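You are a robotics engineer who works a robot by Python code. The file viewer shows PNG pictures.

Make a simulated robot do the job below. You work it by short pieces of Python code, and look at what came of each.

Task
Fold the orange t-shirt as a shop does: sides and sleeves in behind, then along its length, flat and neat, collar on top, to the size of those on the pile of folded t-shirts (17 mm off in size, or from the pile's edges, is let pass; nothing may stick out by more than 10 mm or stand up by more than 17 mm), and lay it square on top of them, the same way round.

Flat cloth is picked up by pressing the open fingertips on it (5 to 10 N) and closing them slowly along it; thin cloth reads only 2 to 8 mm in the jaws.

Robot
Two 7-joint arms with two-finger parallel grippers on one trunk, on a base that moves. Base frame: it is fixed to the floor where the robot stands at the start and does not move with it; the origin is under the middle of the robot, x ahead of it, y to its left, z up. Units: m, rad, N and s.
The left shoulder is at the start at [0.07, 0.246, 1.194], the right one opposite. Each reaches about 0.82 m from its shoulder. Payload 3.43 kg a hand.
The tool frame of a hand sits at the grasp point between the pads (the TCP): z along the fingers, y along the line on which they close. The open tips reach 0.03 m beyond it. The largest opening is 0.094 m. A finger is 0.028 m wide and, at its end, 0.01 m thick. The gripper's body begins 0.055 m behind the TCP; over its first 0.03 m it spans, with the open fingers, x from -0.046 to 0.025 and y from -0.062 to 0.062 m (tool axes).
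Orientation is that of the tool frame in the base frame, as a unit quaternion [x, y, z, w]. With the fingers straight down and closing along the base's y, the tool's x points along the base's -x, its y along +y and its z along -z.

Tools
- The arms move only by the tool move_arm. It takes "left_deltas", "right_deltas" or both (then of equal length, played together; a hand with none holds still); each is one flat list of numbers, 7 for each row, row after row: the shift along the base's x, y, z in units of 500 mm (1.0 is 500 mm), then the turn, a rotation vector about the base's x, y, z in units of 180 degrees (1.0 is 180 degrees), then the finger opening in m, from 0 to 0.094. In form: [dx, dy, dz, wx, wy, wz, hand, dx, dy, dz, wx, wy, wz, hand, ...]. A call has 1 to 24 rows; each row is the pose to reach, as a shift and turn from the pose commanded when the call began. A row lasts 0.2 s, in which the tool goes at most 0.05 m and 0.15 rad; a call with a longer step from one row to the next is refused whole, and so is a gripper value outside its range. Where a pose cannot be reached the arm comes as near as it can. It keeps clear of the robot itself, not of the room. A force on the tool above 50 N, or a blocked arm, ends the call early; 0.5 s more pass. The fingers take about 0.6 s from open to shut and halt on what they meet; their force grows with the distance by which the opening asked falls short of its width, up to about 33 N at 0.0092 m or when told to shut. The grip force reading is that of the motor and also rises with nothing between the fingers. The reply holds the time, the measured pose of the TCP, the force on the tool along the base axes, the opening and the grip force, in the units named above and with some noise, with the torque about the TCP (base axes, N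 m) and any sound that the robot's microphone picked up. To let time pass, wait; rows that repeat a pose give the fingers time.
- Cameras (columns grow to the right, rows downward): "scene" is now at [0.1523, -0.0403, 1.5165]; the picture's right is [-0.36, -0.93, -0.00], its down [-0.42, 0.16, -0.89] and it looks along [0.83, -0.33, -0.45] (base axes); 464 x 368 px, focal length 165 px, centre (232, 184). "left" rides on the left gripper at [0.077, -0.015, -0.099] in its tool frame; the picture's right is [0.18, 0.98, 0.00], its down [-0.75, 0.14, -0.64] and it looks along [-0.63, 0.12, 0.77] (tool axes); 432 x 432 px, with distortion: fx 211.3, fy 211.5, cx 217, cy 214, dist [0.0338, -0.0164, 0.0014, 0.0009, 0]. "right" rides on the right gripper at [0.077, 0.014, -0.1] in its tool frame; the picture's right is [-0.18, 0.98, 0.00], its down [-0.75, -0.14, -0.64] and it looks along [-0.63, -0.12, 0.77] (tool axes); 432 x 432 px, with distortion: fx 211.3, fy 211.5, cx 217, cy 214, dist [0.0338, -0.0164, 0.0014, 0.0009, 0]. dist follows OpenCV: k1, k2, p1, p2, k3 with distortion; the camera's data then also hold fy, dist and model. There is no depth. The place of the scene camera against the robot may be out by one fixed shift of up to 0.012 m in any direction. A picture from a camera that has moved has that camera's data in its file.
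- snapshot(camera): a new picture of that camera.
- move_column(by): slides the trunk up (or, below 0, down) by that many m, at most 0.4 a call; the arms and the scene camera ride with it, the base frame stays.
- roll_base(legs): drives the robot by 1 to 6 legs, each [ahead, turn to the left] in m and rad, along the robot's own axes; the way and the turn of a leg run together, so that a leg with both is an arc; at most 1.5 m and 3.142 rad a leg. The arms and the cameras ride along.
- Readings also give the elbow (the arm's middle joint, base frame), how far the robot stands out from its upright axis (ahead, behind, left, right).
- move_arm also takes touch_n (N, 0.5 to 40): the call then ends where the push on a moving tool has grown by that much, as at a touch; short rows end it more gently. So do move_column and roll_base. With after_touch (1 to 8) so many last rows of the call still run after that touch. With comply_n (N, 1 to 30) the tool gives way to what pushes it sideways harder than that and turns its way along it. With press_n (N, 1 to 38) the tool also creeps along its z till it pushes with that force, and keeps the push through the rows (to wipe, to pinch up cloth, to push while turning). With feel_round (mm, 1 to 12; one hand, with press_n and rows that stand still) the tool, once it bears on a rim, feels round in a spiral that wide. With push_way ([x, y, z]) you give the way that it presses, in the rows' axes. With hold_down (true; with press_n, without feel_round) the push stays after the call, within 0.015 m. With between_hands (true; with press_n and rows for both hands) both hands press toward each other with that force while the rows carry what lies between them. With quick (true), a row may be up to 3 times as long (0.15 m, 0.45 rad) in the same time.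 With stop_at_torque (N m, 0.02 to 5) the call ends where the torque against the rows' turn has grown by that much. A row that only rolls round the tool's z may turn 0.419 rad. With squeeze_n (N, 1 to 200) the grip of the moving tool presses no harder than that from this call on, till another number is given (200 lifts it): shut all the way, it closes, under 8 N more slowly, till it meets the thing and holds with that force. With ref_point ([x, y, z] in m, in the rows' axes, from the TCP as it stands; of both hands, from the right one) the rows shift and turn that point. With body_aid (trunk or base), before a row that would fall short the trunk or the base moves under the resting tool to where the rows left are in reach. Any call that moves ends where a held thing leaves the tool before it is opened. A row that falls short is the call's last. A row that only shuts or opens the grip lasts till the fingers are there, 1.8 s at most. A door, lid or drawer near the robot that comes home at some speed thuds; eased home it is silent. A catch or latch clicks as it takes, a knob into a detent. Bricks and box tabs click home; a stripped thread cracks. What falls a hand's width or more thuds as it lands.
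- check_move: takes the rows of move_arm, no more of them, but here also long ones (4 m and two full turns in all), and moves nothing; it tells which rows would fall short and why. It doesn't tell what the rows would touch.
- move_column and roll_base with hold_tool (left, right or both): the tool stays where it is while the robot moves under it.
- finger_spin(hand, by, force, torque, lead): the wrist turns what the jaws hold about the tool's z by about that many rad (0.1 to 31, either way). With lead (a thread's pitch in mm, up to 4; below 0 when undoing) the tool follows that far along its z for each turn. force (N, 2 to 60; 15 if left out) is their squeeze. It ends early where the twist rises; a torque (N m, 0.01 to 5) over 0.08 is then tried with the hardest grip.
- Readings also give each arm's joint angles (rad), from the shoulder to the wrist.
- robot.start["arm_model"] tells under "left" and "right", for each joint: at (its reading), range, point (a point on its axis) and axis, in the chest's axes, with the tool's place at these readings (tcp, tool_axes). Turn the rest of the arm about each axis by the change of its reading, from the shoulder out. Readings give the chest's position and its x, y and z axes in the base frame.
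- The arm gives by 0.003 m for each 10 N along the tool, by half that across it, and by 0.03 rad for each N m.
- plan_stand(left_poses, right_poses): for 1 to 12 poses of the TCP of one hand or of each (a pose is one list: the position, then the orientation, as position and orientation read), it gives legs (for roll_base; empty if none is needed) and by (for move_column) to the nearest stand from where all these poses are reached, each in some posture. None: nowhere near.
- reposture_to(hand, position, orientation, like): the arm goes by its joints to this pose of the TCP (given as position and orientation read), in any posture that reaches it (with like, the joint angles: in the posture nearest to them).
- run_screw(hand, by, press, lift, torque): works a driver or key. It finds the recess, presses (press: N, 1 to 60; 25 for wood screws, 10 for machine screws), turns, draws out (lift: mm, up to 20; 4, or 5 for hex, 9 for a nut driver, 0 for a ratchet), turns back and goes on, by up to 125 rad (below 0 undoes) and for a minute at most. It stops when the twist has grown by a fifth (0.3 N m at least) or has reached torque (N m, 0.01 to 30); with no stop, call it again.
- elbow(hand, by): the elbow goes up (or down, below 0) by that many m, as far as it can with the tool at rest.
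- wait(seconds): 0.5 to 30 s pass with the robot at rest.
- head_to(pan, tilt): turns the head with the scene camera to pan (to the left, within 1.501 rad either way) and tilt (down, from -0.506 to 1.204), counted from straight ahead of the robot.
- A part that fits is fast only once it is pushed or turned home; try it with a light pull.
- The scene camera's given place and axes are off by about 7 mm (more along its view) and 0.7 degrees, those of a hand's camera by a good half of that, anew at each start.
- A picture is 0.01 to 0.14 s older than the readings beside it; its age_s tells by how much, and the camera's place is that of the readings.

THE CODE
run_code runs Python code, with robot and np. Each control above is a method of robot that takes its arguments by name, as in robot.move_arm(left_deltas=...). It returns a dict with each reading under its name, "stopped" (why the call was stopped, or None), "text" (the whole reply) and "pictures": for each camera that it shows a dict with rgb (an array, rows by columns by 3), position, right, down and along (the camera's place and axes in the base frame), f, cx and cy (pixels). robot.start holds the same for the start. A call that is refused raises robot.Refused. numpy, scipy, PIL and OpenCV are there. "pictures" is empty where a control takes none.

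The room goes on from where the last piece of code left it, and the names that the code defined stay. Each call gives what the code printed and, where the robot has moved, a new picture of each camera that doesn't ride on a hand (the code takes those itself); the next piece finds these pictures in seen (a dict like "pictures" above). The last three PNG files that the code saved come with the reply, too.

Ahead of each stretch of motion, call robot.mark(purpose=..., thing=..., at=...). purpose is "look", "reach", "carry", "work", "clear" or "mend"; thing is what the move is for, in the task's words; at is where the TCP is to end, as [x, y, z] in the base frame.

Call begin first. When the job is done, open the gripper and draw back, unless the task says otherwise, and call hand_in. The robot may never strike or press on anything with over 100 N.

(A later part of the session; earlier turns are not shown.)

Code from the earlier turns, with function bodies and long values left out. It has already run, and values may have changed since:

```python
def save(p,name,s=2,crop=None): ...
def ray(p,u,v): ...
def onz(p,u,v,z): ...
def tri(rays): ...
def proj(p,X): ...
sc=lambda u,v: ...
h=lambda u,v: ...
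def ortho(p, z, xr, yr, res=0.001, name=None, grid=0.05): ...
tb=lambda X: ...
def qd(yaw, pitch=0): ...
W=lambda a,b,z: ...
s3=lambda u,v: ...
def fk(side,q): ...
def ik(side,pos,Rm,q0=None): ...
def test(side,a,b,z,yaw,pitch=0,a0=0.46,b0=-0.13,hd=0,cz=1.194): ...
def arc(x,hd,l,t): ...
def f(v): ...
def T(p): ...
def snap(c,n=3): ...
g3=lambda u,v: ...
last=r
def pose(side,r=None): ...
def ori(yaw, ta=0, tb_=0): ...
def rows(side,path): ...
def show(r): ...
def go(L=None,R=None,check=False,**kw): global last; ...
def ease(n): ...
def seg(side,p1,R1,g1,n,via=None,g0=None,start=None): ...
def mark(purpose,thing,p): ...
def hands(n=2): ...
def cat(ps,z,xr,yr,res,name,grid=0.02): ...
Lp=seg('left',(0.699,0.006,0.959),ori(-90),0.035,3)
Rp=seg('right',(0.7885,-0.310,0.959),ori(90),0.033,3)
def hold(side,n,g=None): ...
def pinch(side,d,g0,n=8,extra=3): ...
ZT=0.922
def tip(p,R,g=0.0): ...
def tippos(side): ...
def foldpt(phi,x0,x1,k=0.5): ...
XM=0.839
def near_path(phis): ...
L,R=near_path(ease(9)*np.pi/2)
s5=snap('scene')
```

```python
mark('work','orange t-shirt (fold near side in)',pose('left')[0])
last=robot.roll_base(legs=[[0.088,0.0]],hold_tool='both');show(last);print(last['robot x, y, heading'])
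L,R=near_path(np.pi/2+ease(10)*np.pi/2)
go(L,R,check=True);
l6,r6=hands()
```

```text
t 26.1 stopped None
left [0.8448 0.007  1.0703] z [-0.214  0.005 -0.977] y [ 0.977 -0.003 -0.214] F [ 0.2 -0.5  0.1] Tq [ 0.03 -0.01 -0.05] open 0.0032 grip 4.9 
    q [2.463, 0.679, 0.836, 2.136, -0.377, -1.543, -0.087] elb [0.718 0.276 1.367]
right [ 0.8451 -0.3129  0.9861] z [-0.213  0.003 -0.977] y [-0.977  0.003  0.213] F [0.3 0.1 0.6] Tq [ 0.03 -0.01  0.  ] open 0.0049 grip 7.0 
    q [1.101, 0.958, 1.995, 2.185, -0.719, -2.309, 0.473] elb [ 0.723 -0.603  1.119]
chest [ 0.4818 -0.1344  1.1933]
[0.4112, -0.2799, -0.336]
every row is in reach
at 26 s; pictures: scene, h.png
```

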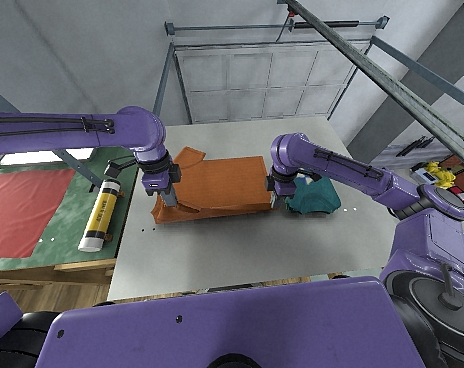

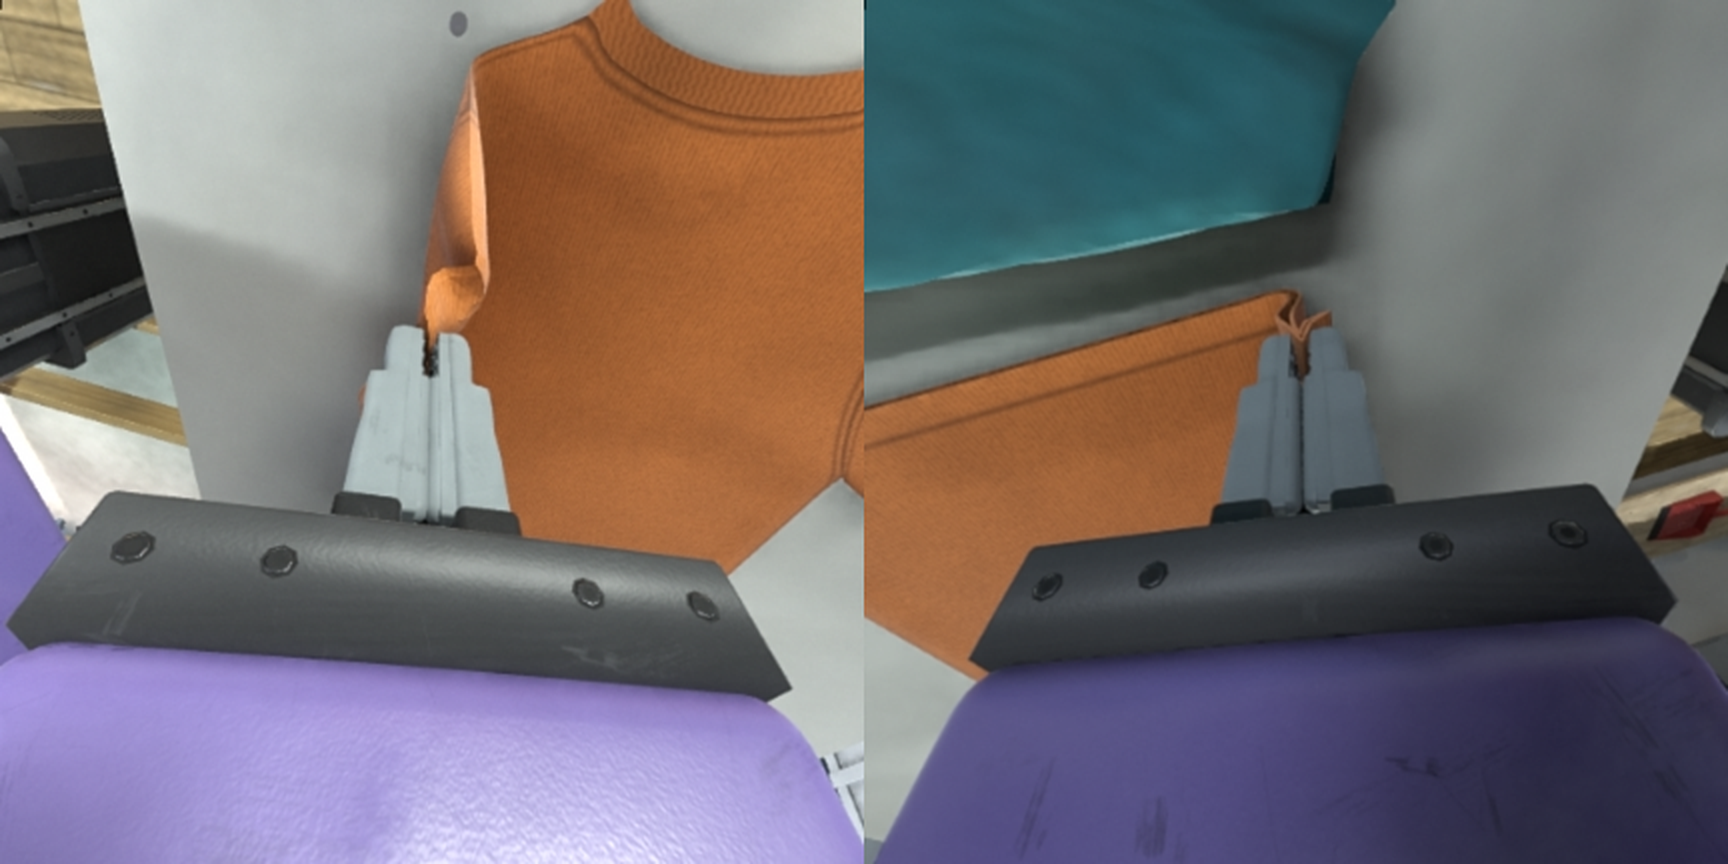

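```python
L,R=near_path(np.pi/2+ease(10)*np.pi/2)
up=lambda P,d:[(p+np.array([0,0,d*(i+1)/len(P)]),R_,g) for i,(p,R_,g) in enumerate(P)]
L,R=up(L,0.003),up(R,0.003)
mark('work','orange t-shirt (fold near side in)',L[-1][0])
go(L,R)
l7,r7=hands();s7=snap('scene');ortho(s7,0.926,(0.75,1.22),(-0.4,0.2),0.0006,'o1.png',0.02);
```

```text
t 28.7 stopped None
left [0.9804 0.0064 0.9563] z [-0.642  0.001 -0.766] y [ 0.766 -0.004 -0.642] F [ 0.3 -1.7  4. ] Tq [ 0.05 -0.28 -0.18] open 0.0032 grip 5.0 
    q [1.812, 0.23, 0.78, 1.072, 0.127, -2.087, -0.344] elb [0.836 0.156 1.241]
right [ 0.8928 -0.3122  0.9562] z [-0.643 -0.    -0.766] y [-0.766  0.001  0.643] F [-0.1 -0.9  0.7] Tq [ 0.13 -0.11 -0.08] open 0.0049 grip 6.7 
    q [1.321, 0.717, 1.642, 1.6, -0.237, -2.48, 0.354] elb [ 0.78  -0.55   1.136]
chest [ 0.4816 -0.1345  1.1932]
["left joints allow a turn about the tool's z of: [3.491, -3.84]", "right joints allow a turn about the tool's z of: [4.014, -3.665]"]
at 29 s; pictures: scene, h.png, o1.png
```

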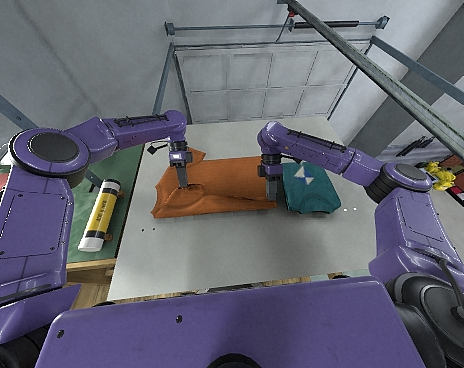

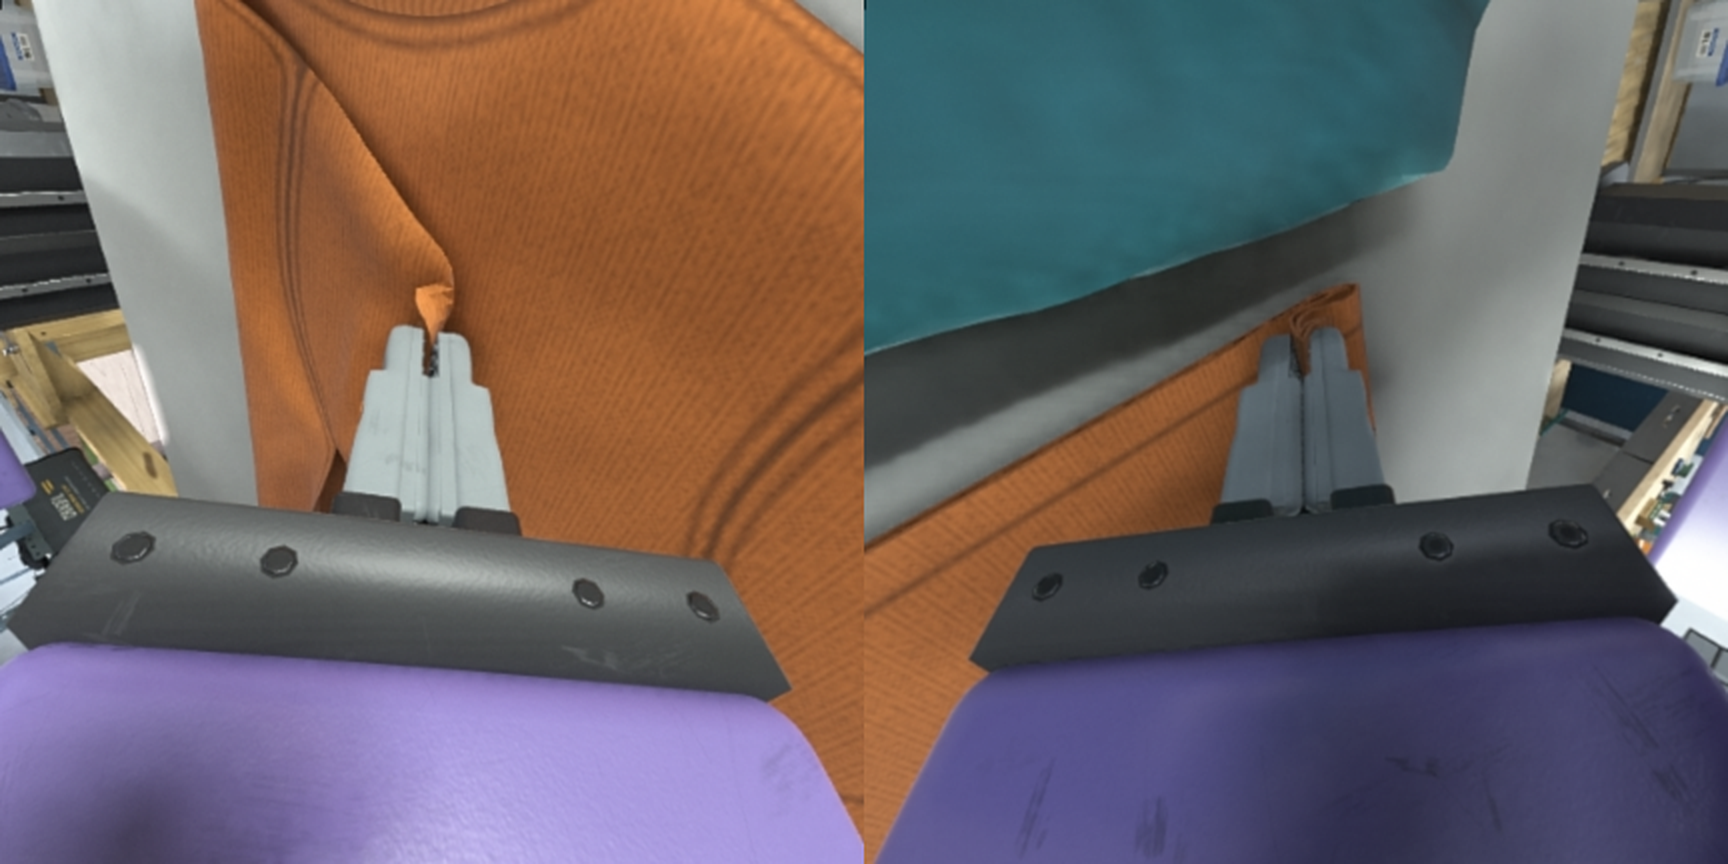

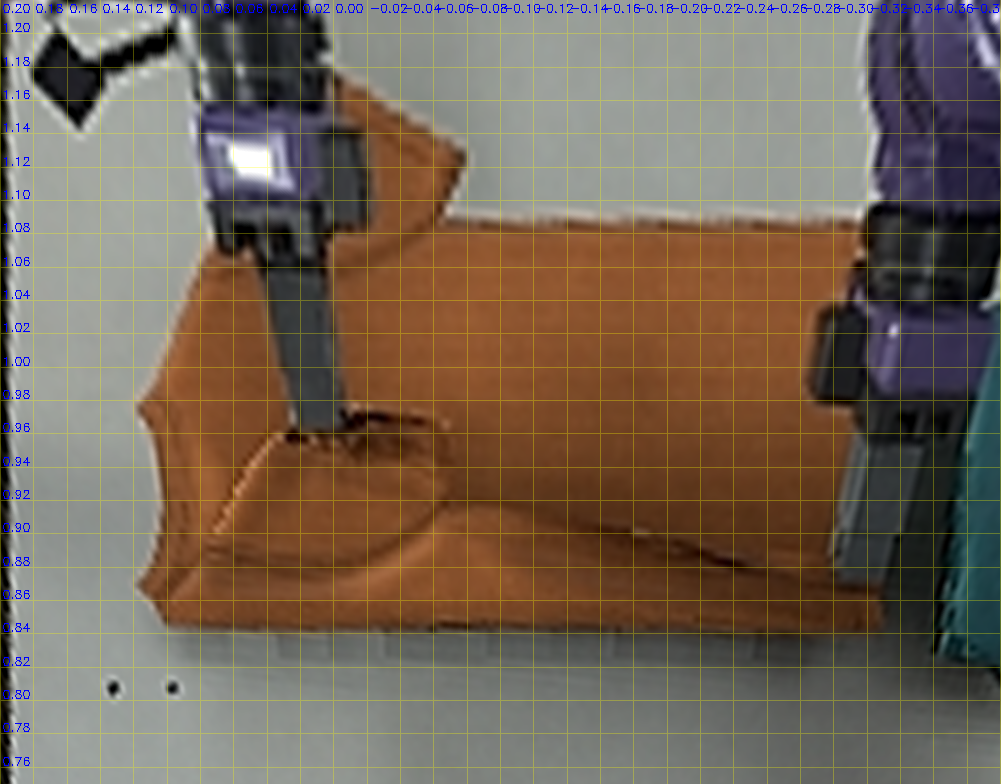

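```python
def release(side,yaw,sg,n=6,adv=0.02,g1=0.03,ta0=40,ta1=25,rise=0.002):
    t0=tippos(side);out=[]
    for s in np.arange(1,n+1)/n:
        g=0.004+(g1-0.004)*min(1,s*1.3);ta=ta0+(ta1-ta0)*s
        dz=(g/2+0.009)*np.sin(np.radians(ta))-(0.002+0.009)*np.sin(np.radians(ta0))+rise*s
        out.append(tip(t0+np.array([sg*adv*s*s,0,dz]),ori(yaw,-sg*ta),max(g,0.013)))
    return out
L,R=release('left',-90,1),release('right',90,1)
mark('clear','orange t-shirt (near side)',L[-1][0])
go(L,R)
l8,r8=hands();s8=snap('scene');ortho(s8,0.926,(0.75,1.22),(-0.4,0.2),0.0006,'o1.png',0.02);
```

```text
t 30.5 stopped None
left [0.9943 0.0065 0.9655] z [-0.427  0.002 -0.904] y [ 0.904  0.007 -0.427] F [-0.7 -0.2  1.5] Tq [-0.02 -0.2  -0.05] open 0.0295 grip 0.0 
    q [1.939, 0.316, 0.792, 1.283, -0.171, -1.751, -0.422] elb [0.823 0.18  1.275]
right [ 0.906 -0.312  0.965] z [-0.424 -0.002 -0.906] y [-0.906 -0.001  0.424] F [-0.8 -0.4  0. ] Tq [ 0.05 -0.11 -0.02] open 0.0298 grip 0.0 
    q [1.255, 0.782, 1.799, 1.761, -0.536, -2.372, 0.325] elb [ 0.766 -0.565  1.129]
chest [ 0.4817 -0.1344  1.1932]
["left joints allow a turn about the tool's z of: [3.491, -4.014]", "right joints allow a turn about the tool's z of: [4.189, -3.665]"]
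at 31 s; pictures: scene, h.png, o1.png
```

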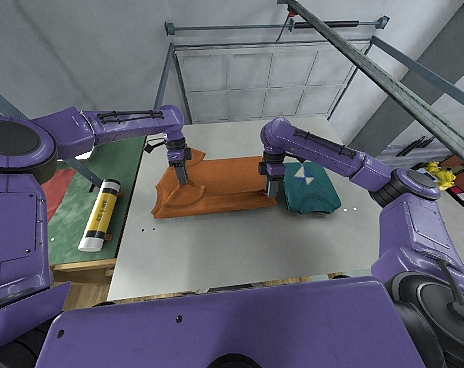

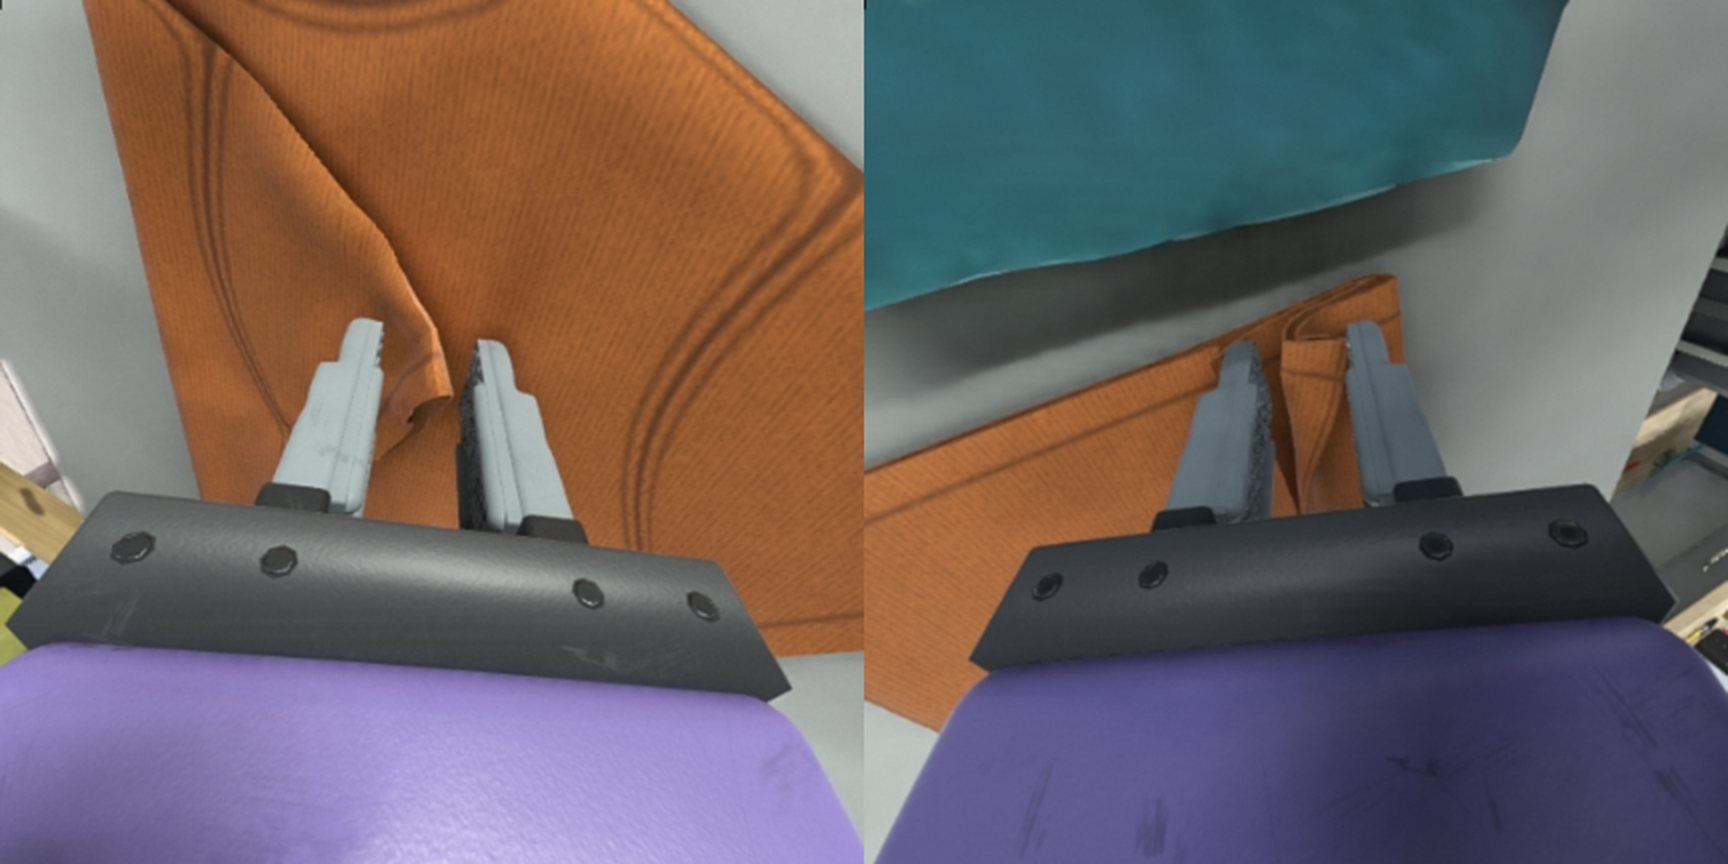

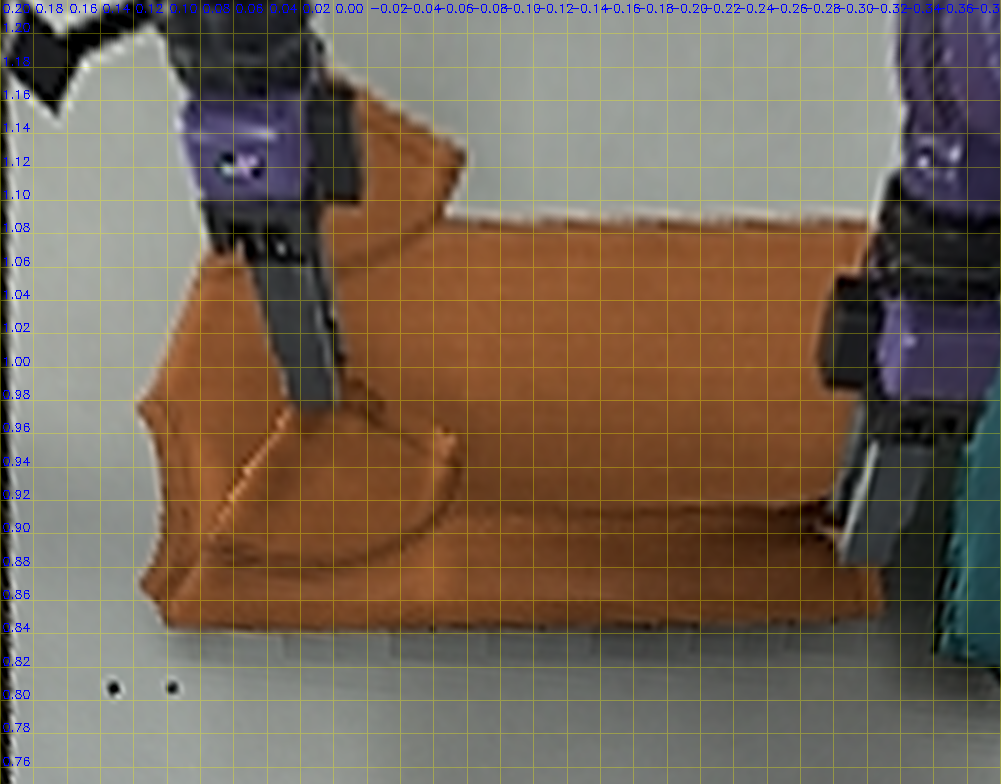

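```python
go([((1.156,0.006,0.949),ori(-90),0.035)],[((1.067,-0.311,0.949),ori(90),0.033)],check=True);
L=seg('left',(1.06,0.006,0.985),ori(-90,-5),0.035,6)
R=seg('right',(0.95,-0.312,0.9635),ori(90,0),0.033,6)
mark('work','orange t-shirt (stroke hem corner flat)',R[-1][0])
go(L,R)
l9,r9=hands();s9=snap('scene');ortho(s9,0.926,(0.75,1.22),(-0.4,0.2),0.0006,'o1.png',0.02);
```

```text
every row is in reach
t 32.3 stopped None
left [1.0602 0.0059 0.9852] z [-0.087 -0.004 -0.996] y [ 0.996 -0.005 -0.087] F [-1.1  0.2 -0.2] Tq [-0.06 -0.16  0.  ] open 0.0355 grip 0.0 
    q [1.997, 0.333, 0.82, 1.292, -0.489, -1.459, -0.501] elb [0.817 0.185 1.291]
right [ 0.9501 -0.3122  0.9638] z [-0.002  0.001 -1.   ] y [-1.    -0.003  0.002] F [-1.   0.4  0.6] Tq [-0.07 -0.15  0.01] open 0.0329 grip 0.0 
    q [1.098, 0.826, 1.998, 1.923, -1.093, -2.161, 0.182] elb [ 0.748 -0.576  1.106]
chest [ 0.482  -0.1345  1.1937]
["left joints allow a turn about the tool's z of: [2.793, -4.189]", "right joints allow a turn about the tool's z of: [2.967, -3.491]"]
at 32 s; pictures: scene, h.png, o1.png
```

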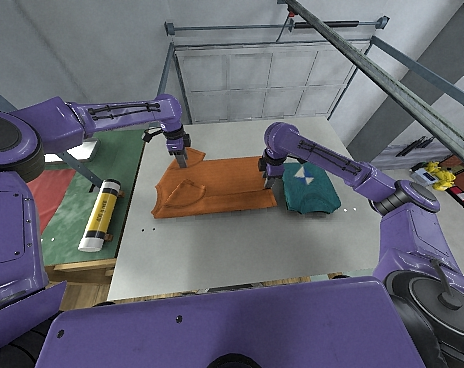

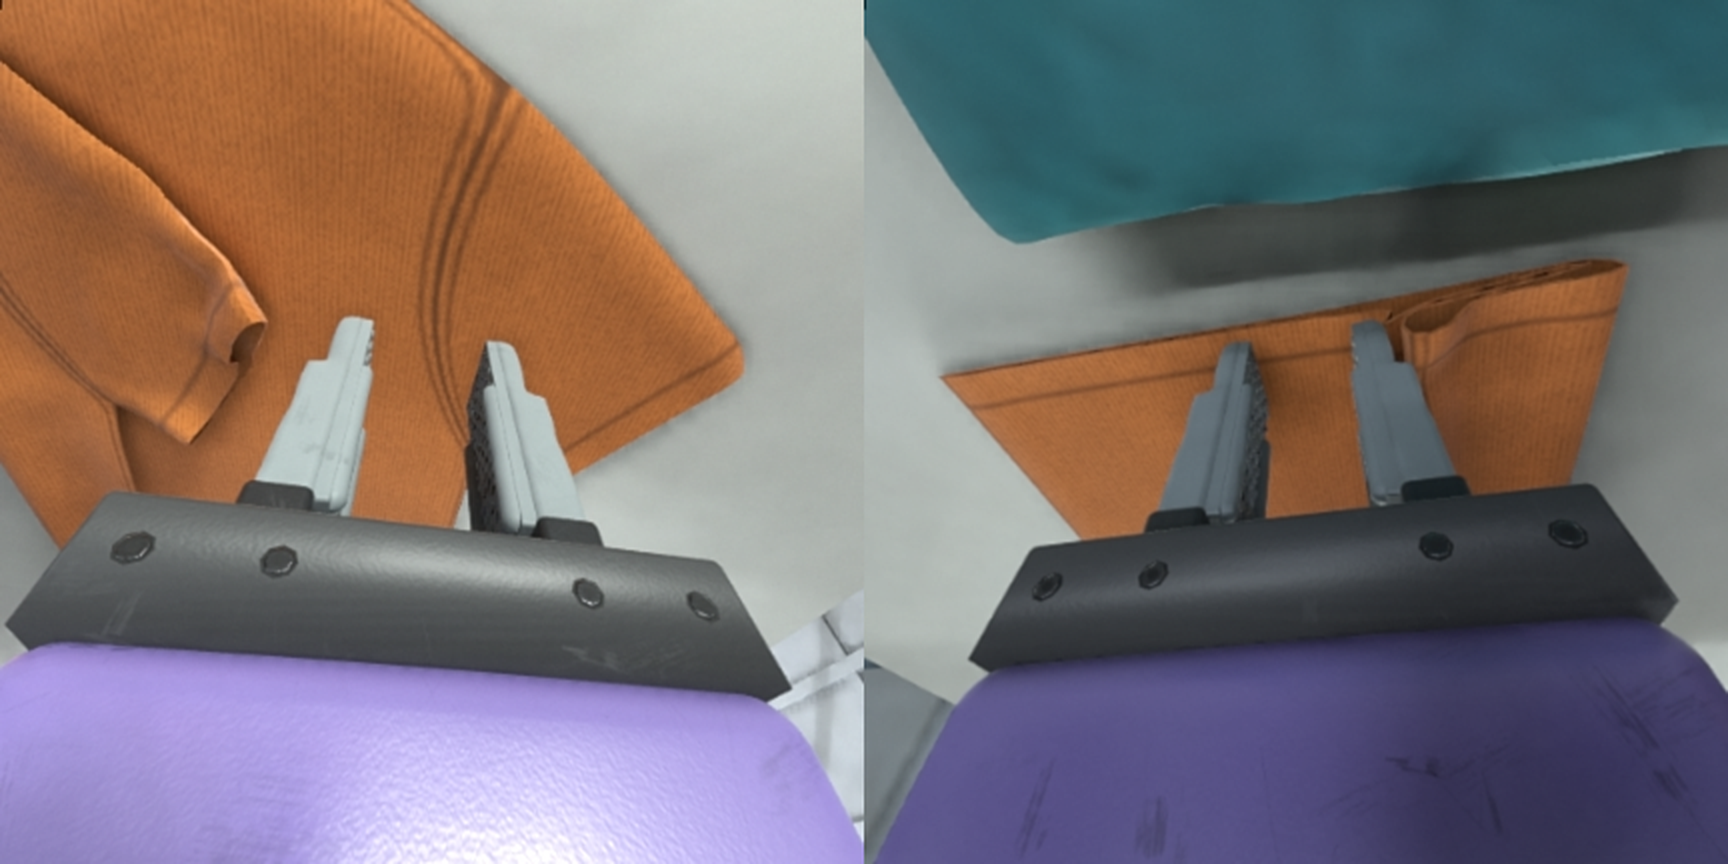

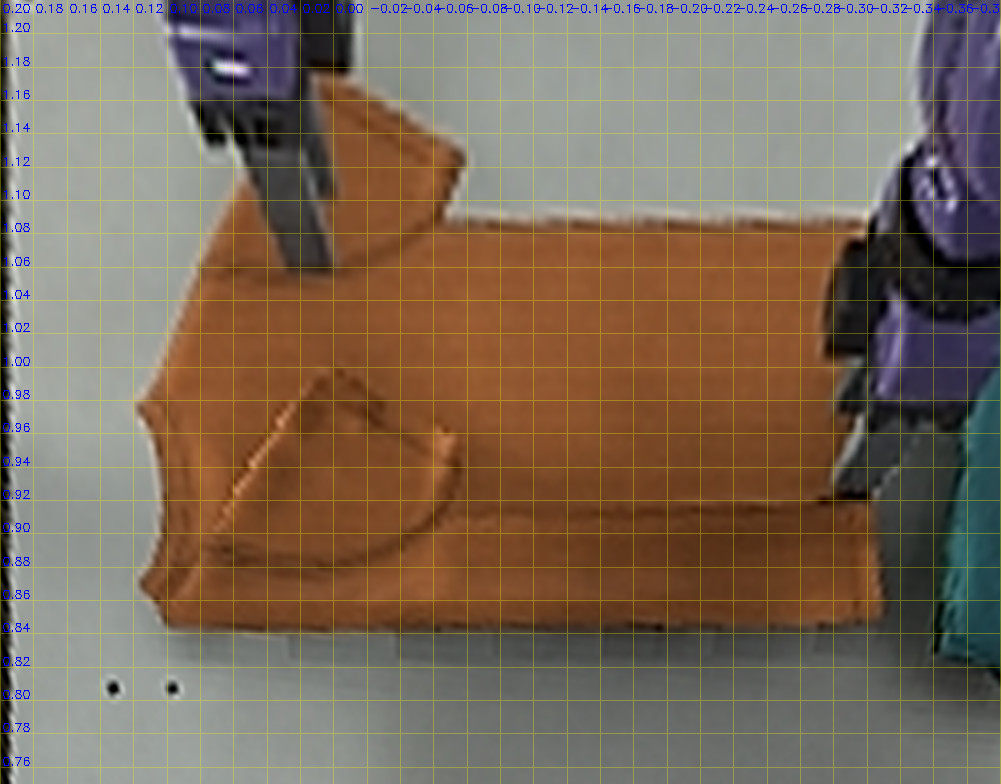

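```python
ortho(l9,0.924,(0.82,1.22),(-0.12,0.14),0.0005,'o1.png',0.02);ortho(r9,0.924,(0.82,1.12),(-0.42,-0.2),0.0004,'o2.png',0.02);
print('far hem',onz(r9,*h(942-864,377),0.924),'near fold hem',onz(r9,*h(1628-864,265),0.926),'sleeve tip',onz(l9,*h(745,362),0.923))
print('fold from l8',onz(l8,*h(86,0),0.927),onz(l8,*h(200,495),0.927))
print(tri([ray(r9,*h(1628-864,265)),ray(r8,*h(1396-864,277))]))
```

```text
far hem [ 1.0877 -0.3256  0.924 ] near fold hem [ 0.8421 -0.3247  0.926 ] sleeve tip [1.1808 0.0175 0.923 ]
fold from l8 [0.8272 0.0802 0.927 ] [ 0.826  -0.1777  0.927 ]
(array([ 0.96  , -0.4071,  1.0986]), [0.0001, 0.0001])
at 32 s; pictures: o1.png, o2.png
```

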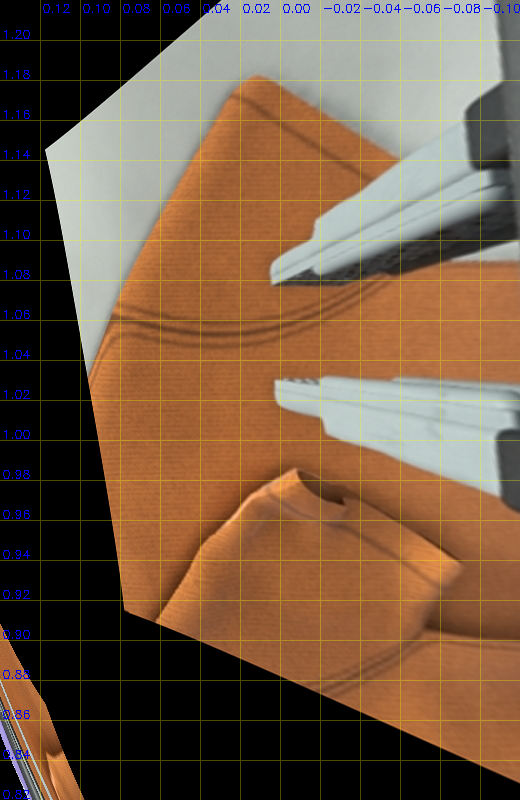

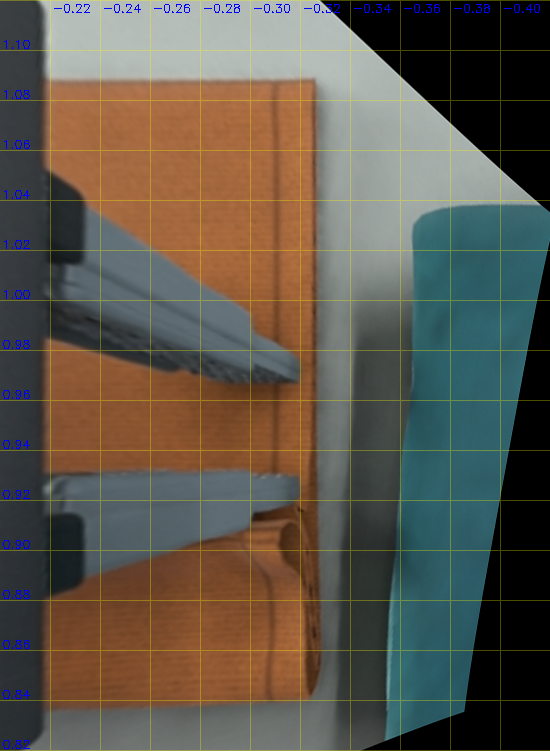

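```python
mark('reach','orange t-shirt (far sleeve and hem corner)',(1.1505,0.008,0.952))
L=seg('left',(1.1505,0.008,0.958),ori(-90),0.035,7,via=(1.15,0.008,0.995))
R=seg('right',(1.0635,-0.311,0.958),ori(90),0.033,7,via=(1.05,-0.311,0.995))
go(L,R)
go(hold('left',5,0.035),hold('right',5,0.033),press_n=7)
l10,r10=hands()
```

```text
t 34.4 stopped None
left [1.1498 0.0087 0.9579] z [ 0.  0. -1.] y [ 1.    -0.001  0.   ] F [-0.3 -0.2  0. ] Tq [ 0.01 -0.04  0.01] open 0.0355 grip 0.1 
    q [1.737, 0.11, 0.852, 0.684, -0.452, -1.538, -0.702] elb [0.842 0.12  1.223]
right [ 1.063  -0.3112  0.9578] z [ 0.003  0.    -1.   ] y [-1.     0.006 -0.003] F [-0.7  0.3  0.3] Tq [-0.05 -0.11 -0.04] open 0.0329 grip 0.1 
    q [1.161, 0.545, 2.046, 1.386, -1.211, -2.162, -0.093] elb [ 0.796 -0.509  1.102]
chest [ 0.4816 -0.1344  1.1941]
["left joints allow a turn about the tool's z of: [2.443, -4.014]", "right joints allow a turn about the tool's z of: [3.316, -2.967]"]
t 35.6 stopped None
left [1.15   0.0084 0.9521] z [ 0.003 -0.002 -1.   ] y [1.    0.003 0.003] F [ 0.1 -0.5  7.4] Tq [ 0.03 -0.03  0.  ] open 0.0327 grip 0.5 
    q [1.719, 0.103, 0.848, 0.665, -0.454, -1.525, -0.71] elb [0.842 0.118 1.218]
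right [ 1.0629 -0.3114  0.9523] z [ 0.006 -0.002 -1.   ] y [-1.     0.004 -0.006] F [ 1.2 -0.8  8. ] Tq [-0.03 -0.03 -0.01] open 0.0329 grip 0.1 
    q [1.152, 0.541, 2.042, 1.379, -1.234, -2.142, -0.11] elb [ 0.795 -0.509  1.1  ]
chest [ 0.4801 -0.1344  1.1944]
["left joints allow a turn about the tool's z of: [2.443, -4.014]", "right joints allow a turn about the tool's z of: [3.316, -2.967]"]
at 36 s; pictures: scene, h.png
```

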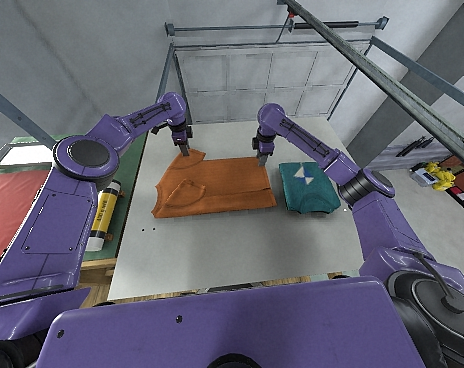

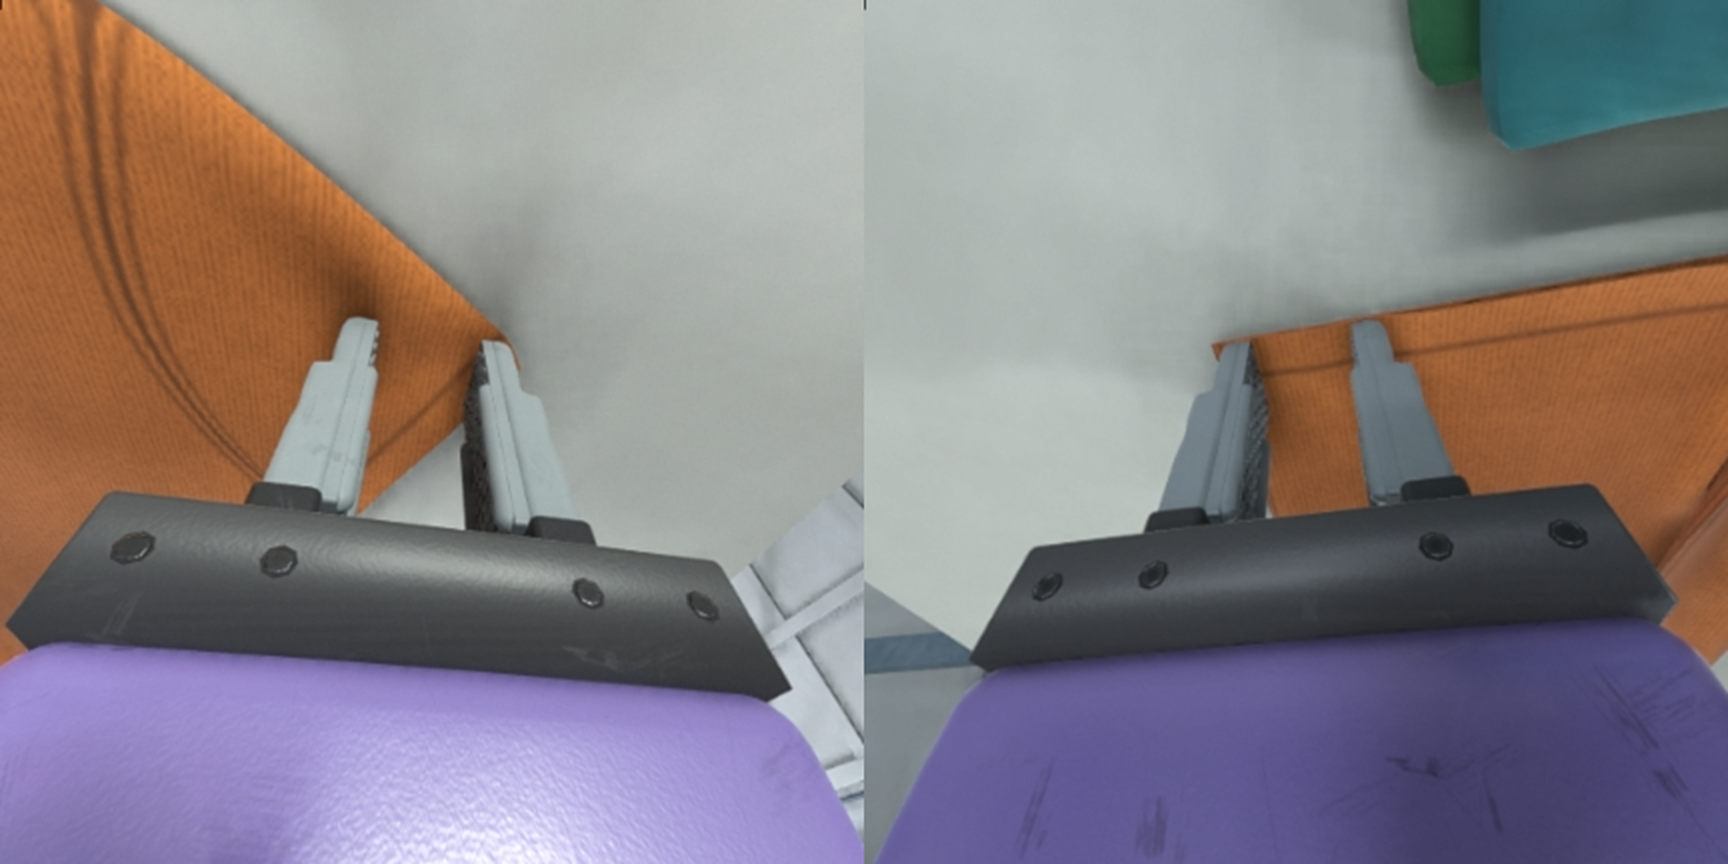

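```python
s10=snap('scene')
def pinch(side,d,g0,n=8,extra=2,lead=1.3):
    p,R=pose(side);d=np.array(d,float);out=[]
    for i in range(1,n+1+extra):
        out.append((p+d*min(1,(i+lead)/n),R,g0*max(0,1-i/n)))
    return out
mark('work','orange t-shirt (pinch far side)',(1.135,0.008,0.952))
go(pinch('left',(-0.0155,0,0),0.0327),pinch('right',(-0.015,0,0),0.033),press_n=7)
XF=1.013
lt,rt=tippos('left'),tippos('right')
def far_path(phis,XL=XF,XR=XF):
    L=[];R=[]
    for ph in phis:
        ta=40*np.clip((ph/np.pi-0.3)/0.65,0,1)
        a,z=foldpt(ph,lt[0],2*XL-1.1336,0.3 if ph<np.pi/2 else 0.5);L.append(tip((a,0.0085,ZT+0.016*(ph/np.pi)**2+0.95*z),ori(-90,ta)))
        a,z=foldpt(ph,rt[0],2*XR-1.0464,0.6 if ph<np.pi/2 else 0.8);R.append(tip((a,-0.3114-0.001*min(1,ph),ZT+0.011*ph/np.pi+0.95*z),ori(90,ta)))
    return L,R
if last['left_opening']>0.002 and last['right_opening']>0.002:
    L,R=far_path(ease(9)*np.pi/2)
    mark('work','orange t-shirt (fold far side in)',L[-1][0])
    go(L,R)
l11,r11=hands();s11=snap('scene');cat([s10,s11],0.926,(0.78,1.22),(-0.36,0.16),0.0007,'o1.png')
```

```text
t 42.6 stopped None
left [1.1345 0.009  0.9522] z [ 0.006 -0.002 -1.   ] y [1.    0.006 0.006] F [ 2.3 -0.3  6.5] Tq [-0.04  0.03  0.  ] open 0.0049 grip 6.2 
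    q [1.789, 0.168, 0.822, 0.85, -0.49, -1.445, -0.668] elb [0.839 0.137 1.237]
right [ 1.0477 -0.3105  0.9524] z [ 0.009 -0.004 -1.   ] y [-1.     0.001 -0.009] F [ 0.1 -0.6  7.8] Tq [-0.02  0.07 -0.01] open 0.0042 grip 33.2 
    q [1.152, 0.588, 2.012, 1.464, -1.211, -2.131, -0.07] elb [ 0.789 -0.52   1.102]
chest [ 0.48   -0.1345  1.1941]
["left joints allow a turn about the tool's z of: [2.443, -4.014]", "right joints allow a turn about the tool's z of: [3.142, -2.967]"]
t 45.0 stopped None
left [1.0077 0.0074 1.0666] z [ 0.209  0.005 -0.978] y [ 0.978 -0.001  0.209] F [-0.4  0.2 -0.6] Tq [-0.03 -0.04 -0.01] open 0.0047 grip 6.1 
    q [2.416, 0.476, 0.723, 1.817, -0.749, -1.178, -0.3] elb [0.746 0.226 1.378]
right [ 1.008  -0.313   0.9856] z [ 0.202  0.005 -0.979] y [-0.979  0.002 -0.202] F [0.2 0.5 0.1] Tq [-0.04  0.04  0.  ] open 0.0042 grip 32.5 
    q [1.121, 0.782, 2.04, 1.85, -1.319, -2.046, 0.052] elb [ 0.758 -0.567  1.108]
chest [ 0.4822 -0.1345  1.1933]
["left joints allow a turn about the tool's z of: [2.967, -4.014]", "right joints allow a turn about the tool's z of: [2.967, -3.142]"]
at 46 s; pictures: scene, h.png, t.png, o1.png
```

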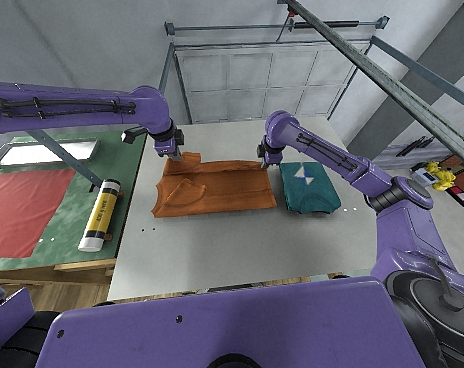

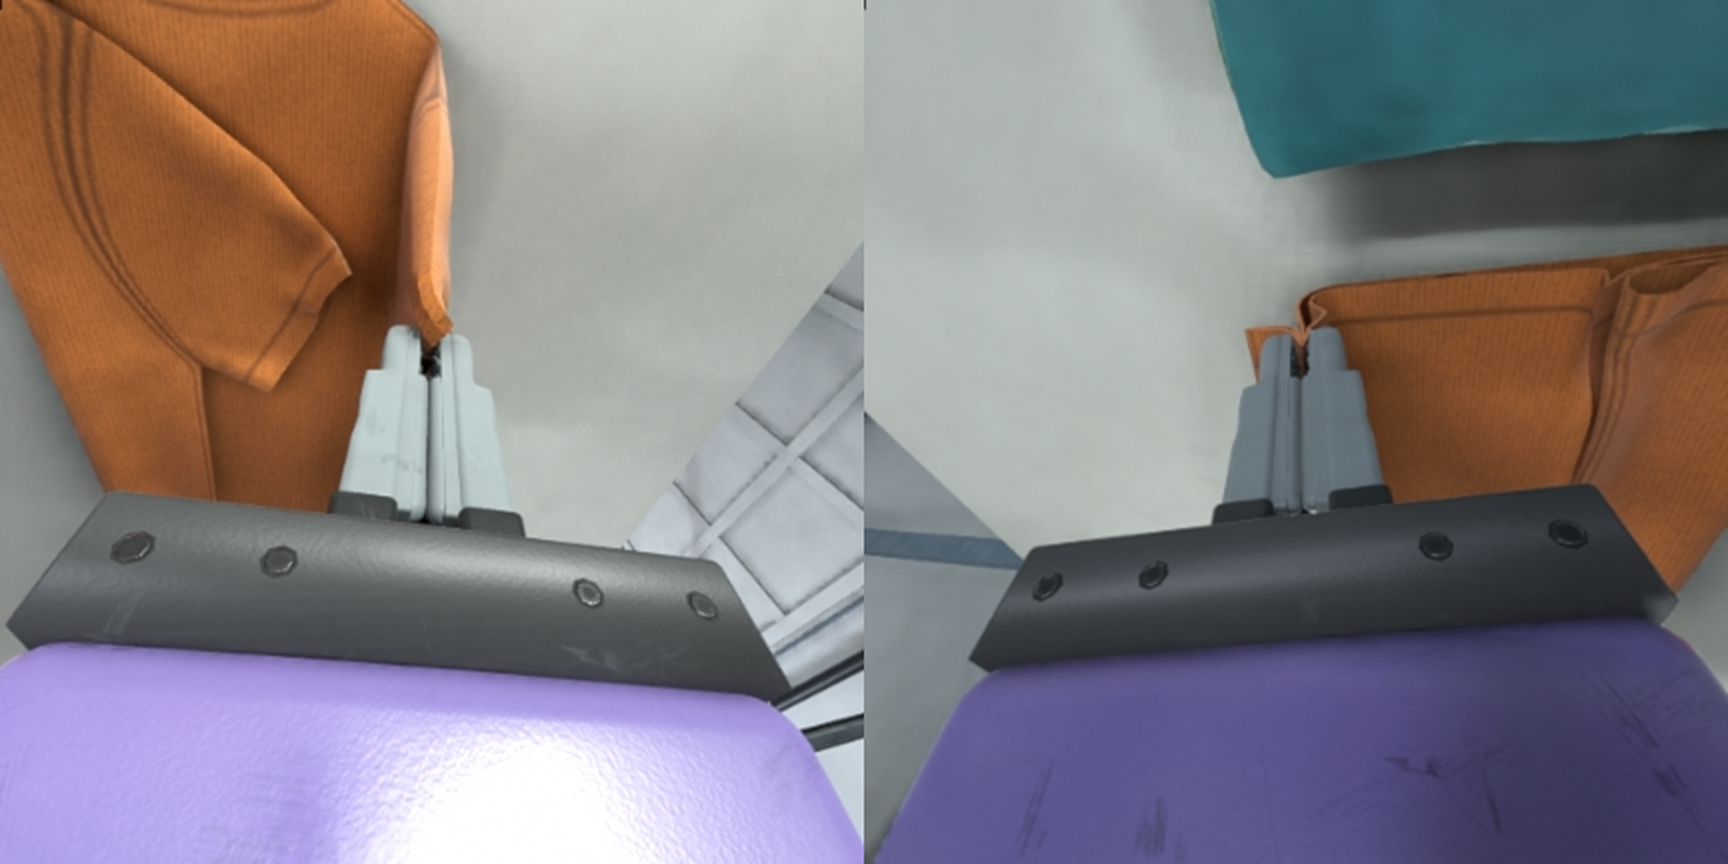

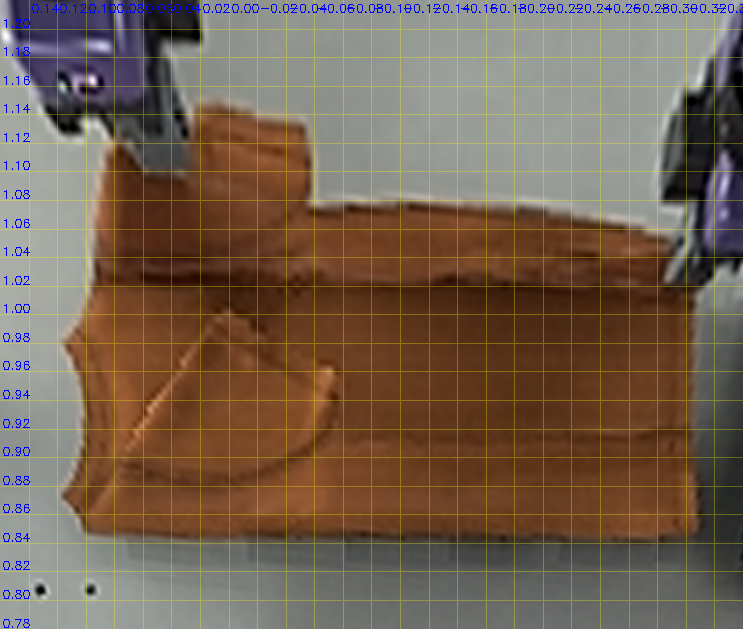

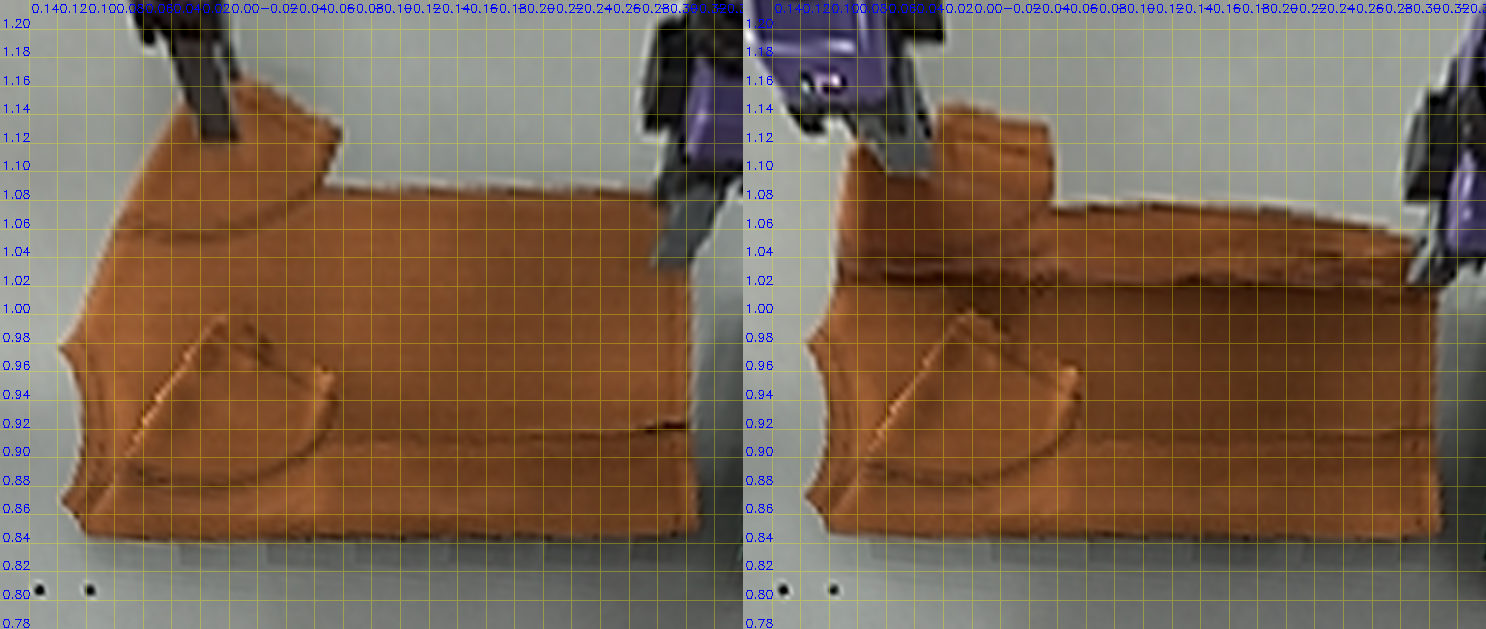

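```python
L,R=far_path(np.pi/2+ease(10)*np.pi/2,1.016,1.0155)
L,R=up(L,0.002),up(R,0.003)
mark('work','orange t-shirt (fold far side in)',L[-1][0])
go(L,R,check=True)
go(L,R)
l12,r12=hands();s12=snap('scene');ortho(s12,0.928,(0.78,1.1),(-0.36,0.16),0.0005,'o1.png',0.02);
```

```text
left hand would fall short: row 8, 9, 10 (row 8: joint 4 at its end (1 is at the shoulder); short by 0.01 m and 0.052 rad; the last pose is in reach with the trunk moved by 0.05 m; with body_aid the robot looks for a place from which the rows are in reach)
t 47.9 stopped None
left [0.8891 0.0085 0.9836] z [ 0.586 -0.001 -0.81 ] y [ 0.81  -0.003  0.586] F [ 0.5  1.1 -1.9] Tq [-0.12 -0.07 -0.05] open 0.0046 grip 5.5 
    q [2.531, 0.401, 0.527, 2.51, -1.953, -0.949, 0.88] elb [0.73  0.21  1.402]
right [ 0.9669 -0.3123  0.964 ] z [ 0.622 -0.002 -0.783] y [-0.783  0.002 -0.622] F [0.7 0.4 0.4] Tq [-0.02  0.18 -0.06] open 0.0042 grip 33.0 
    q [0.873, 0.997, 2.014, 2.283, -2.054, -1.702, 0.143] elb [ 0.696 -0.609  1.088]
chest [ 0.4816 -0.1347  1.1937]
['left hand out of reach, approached as far as the arm can: row 8 (row 8: joint 4 at its end (1 is at the shoulder); short by 0.01 m and 0.052 rad)', "left joints allow a turn about the tool's z of: [2.967, -2.269]", "right joints allow a turn about the tool's z of: [2.967, -3.316]"]
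at 48 s; pictures: scene, h.png, o1.png
```

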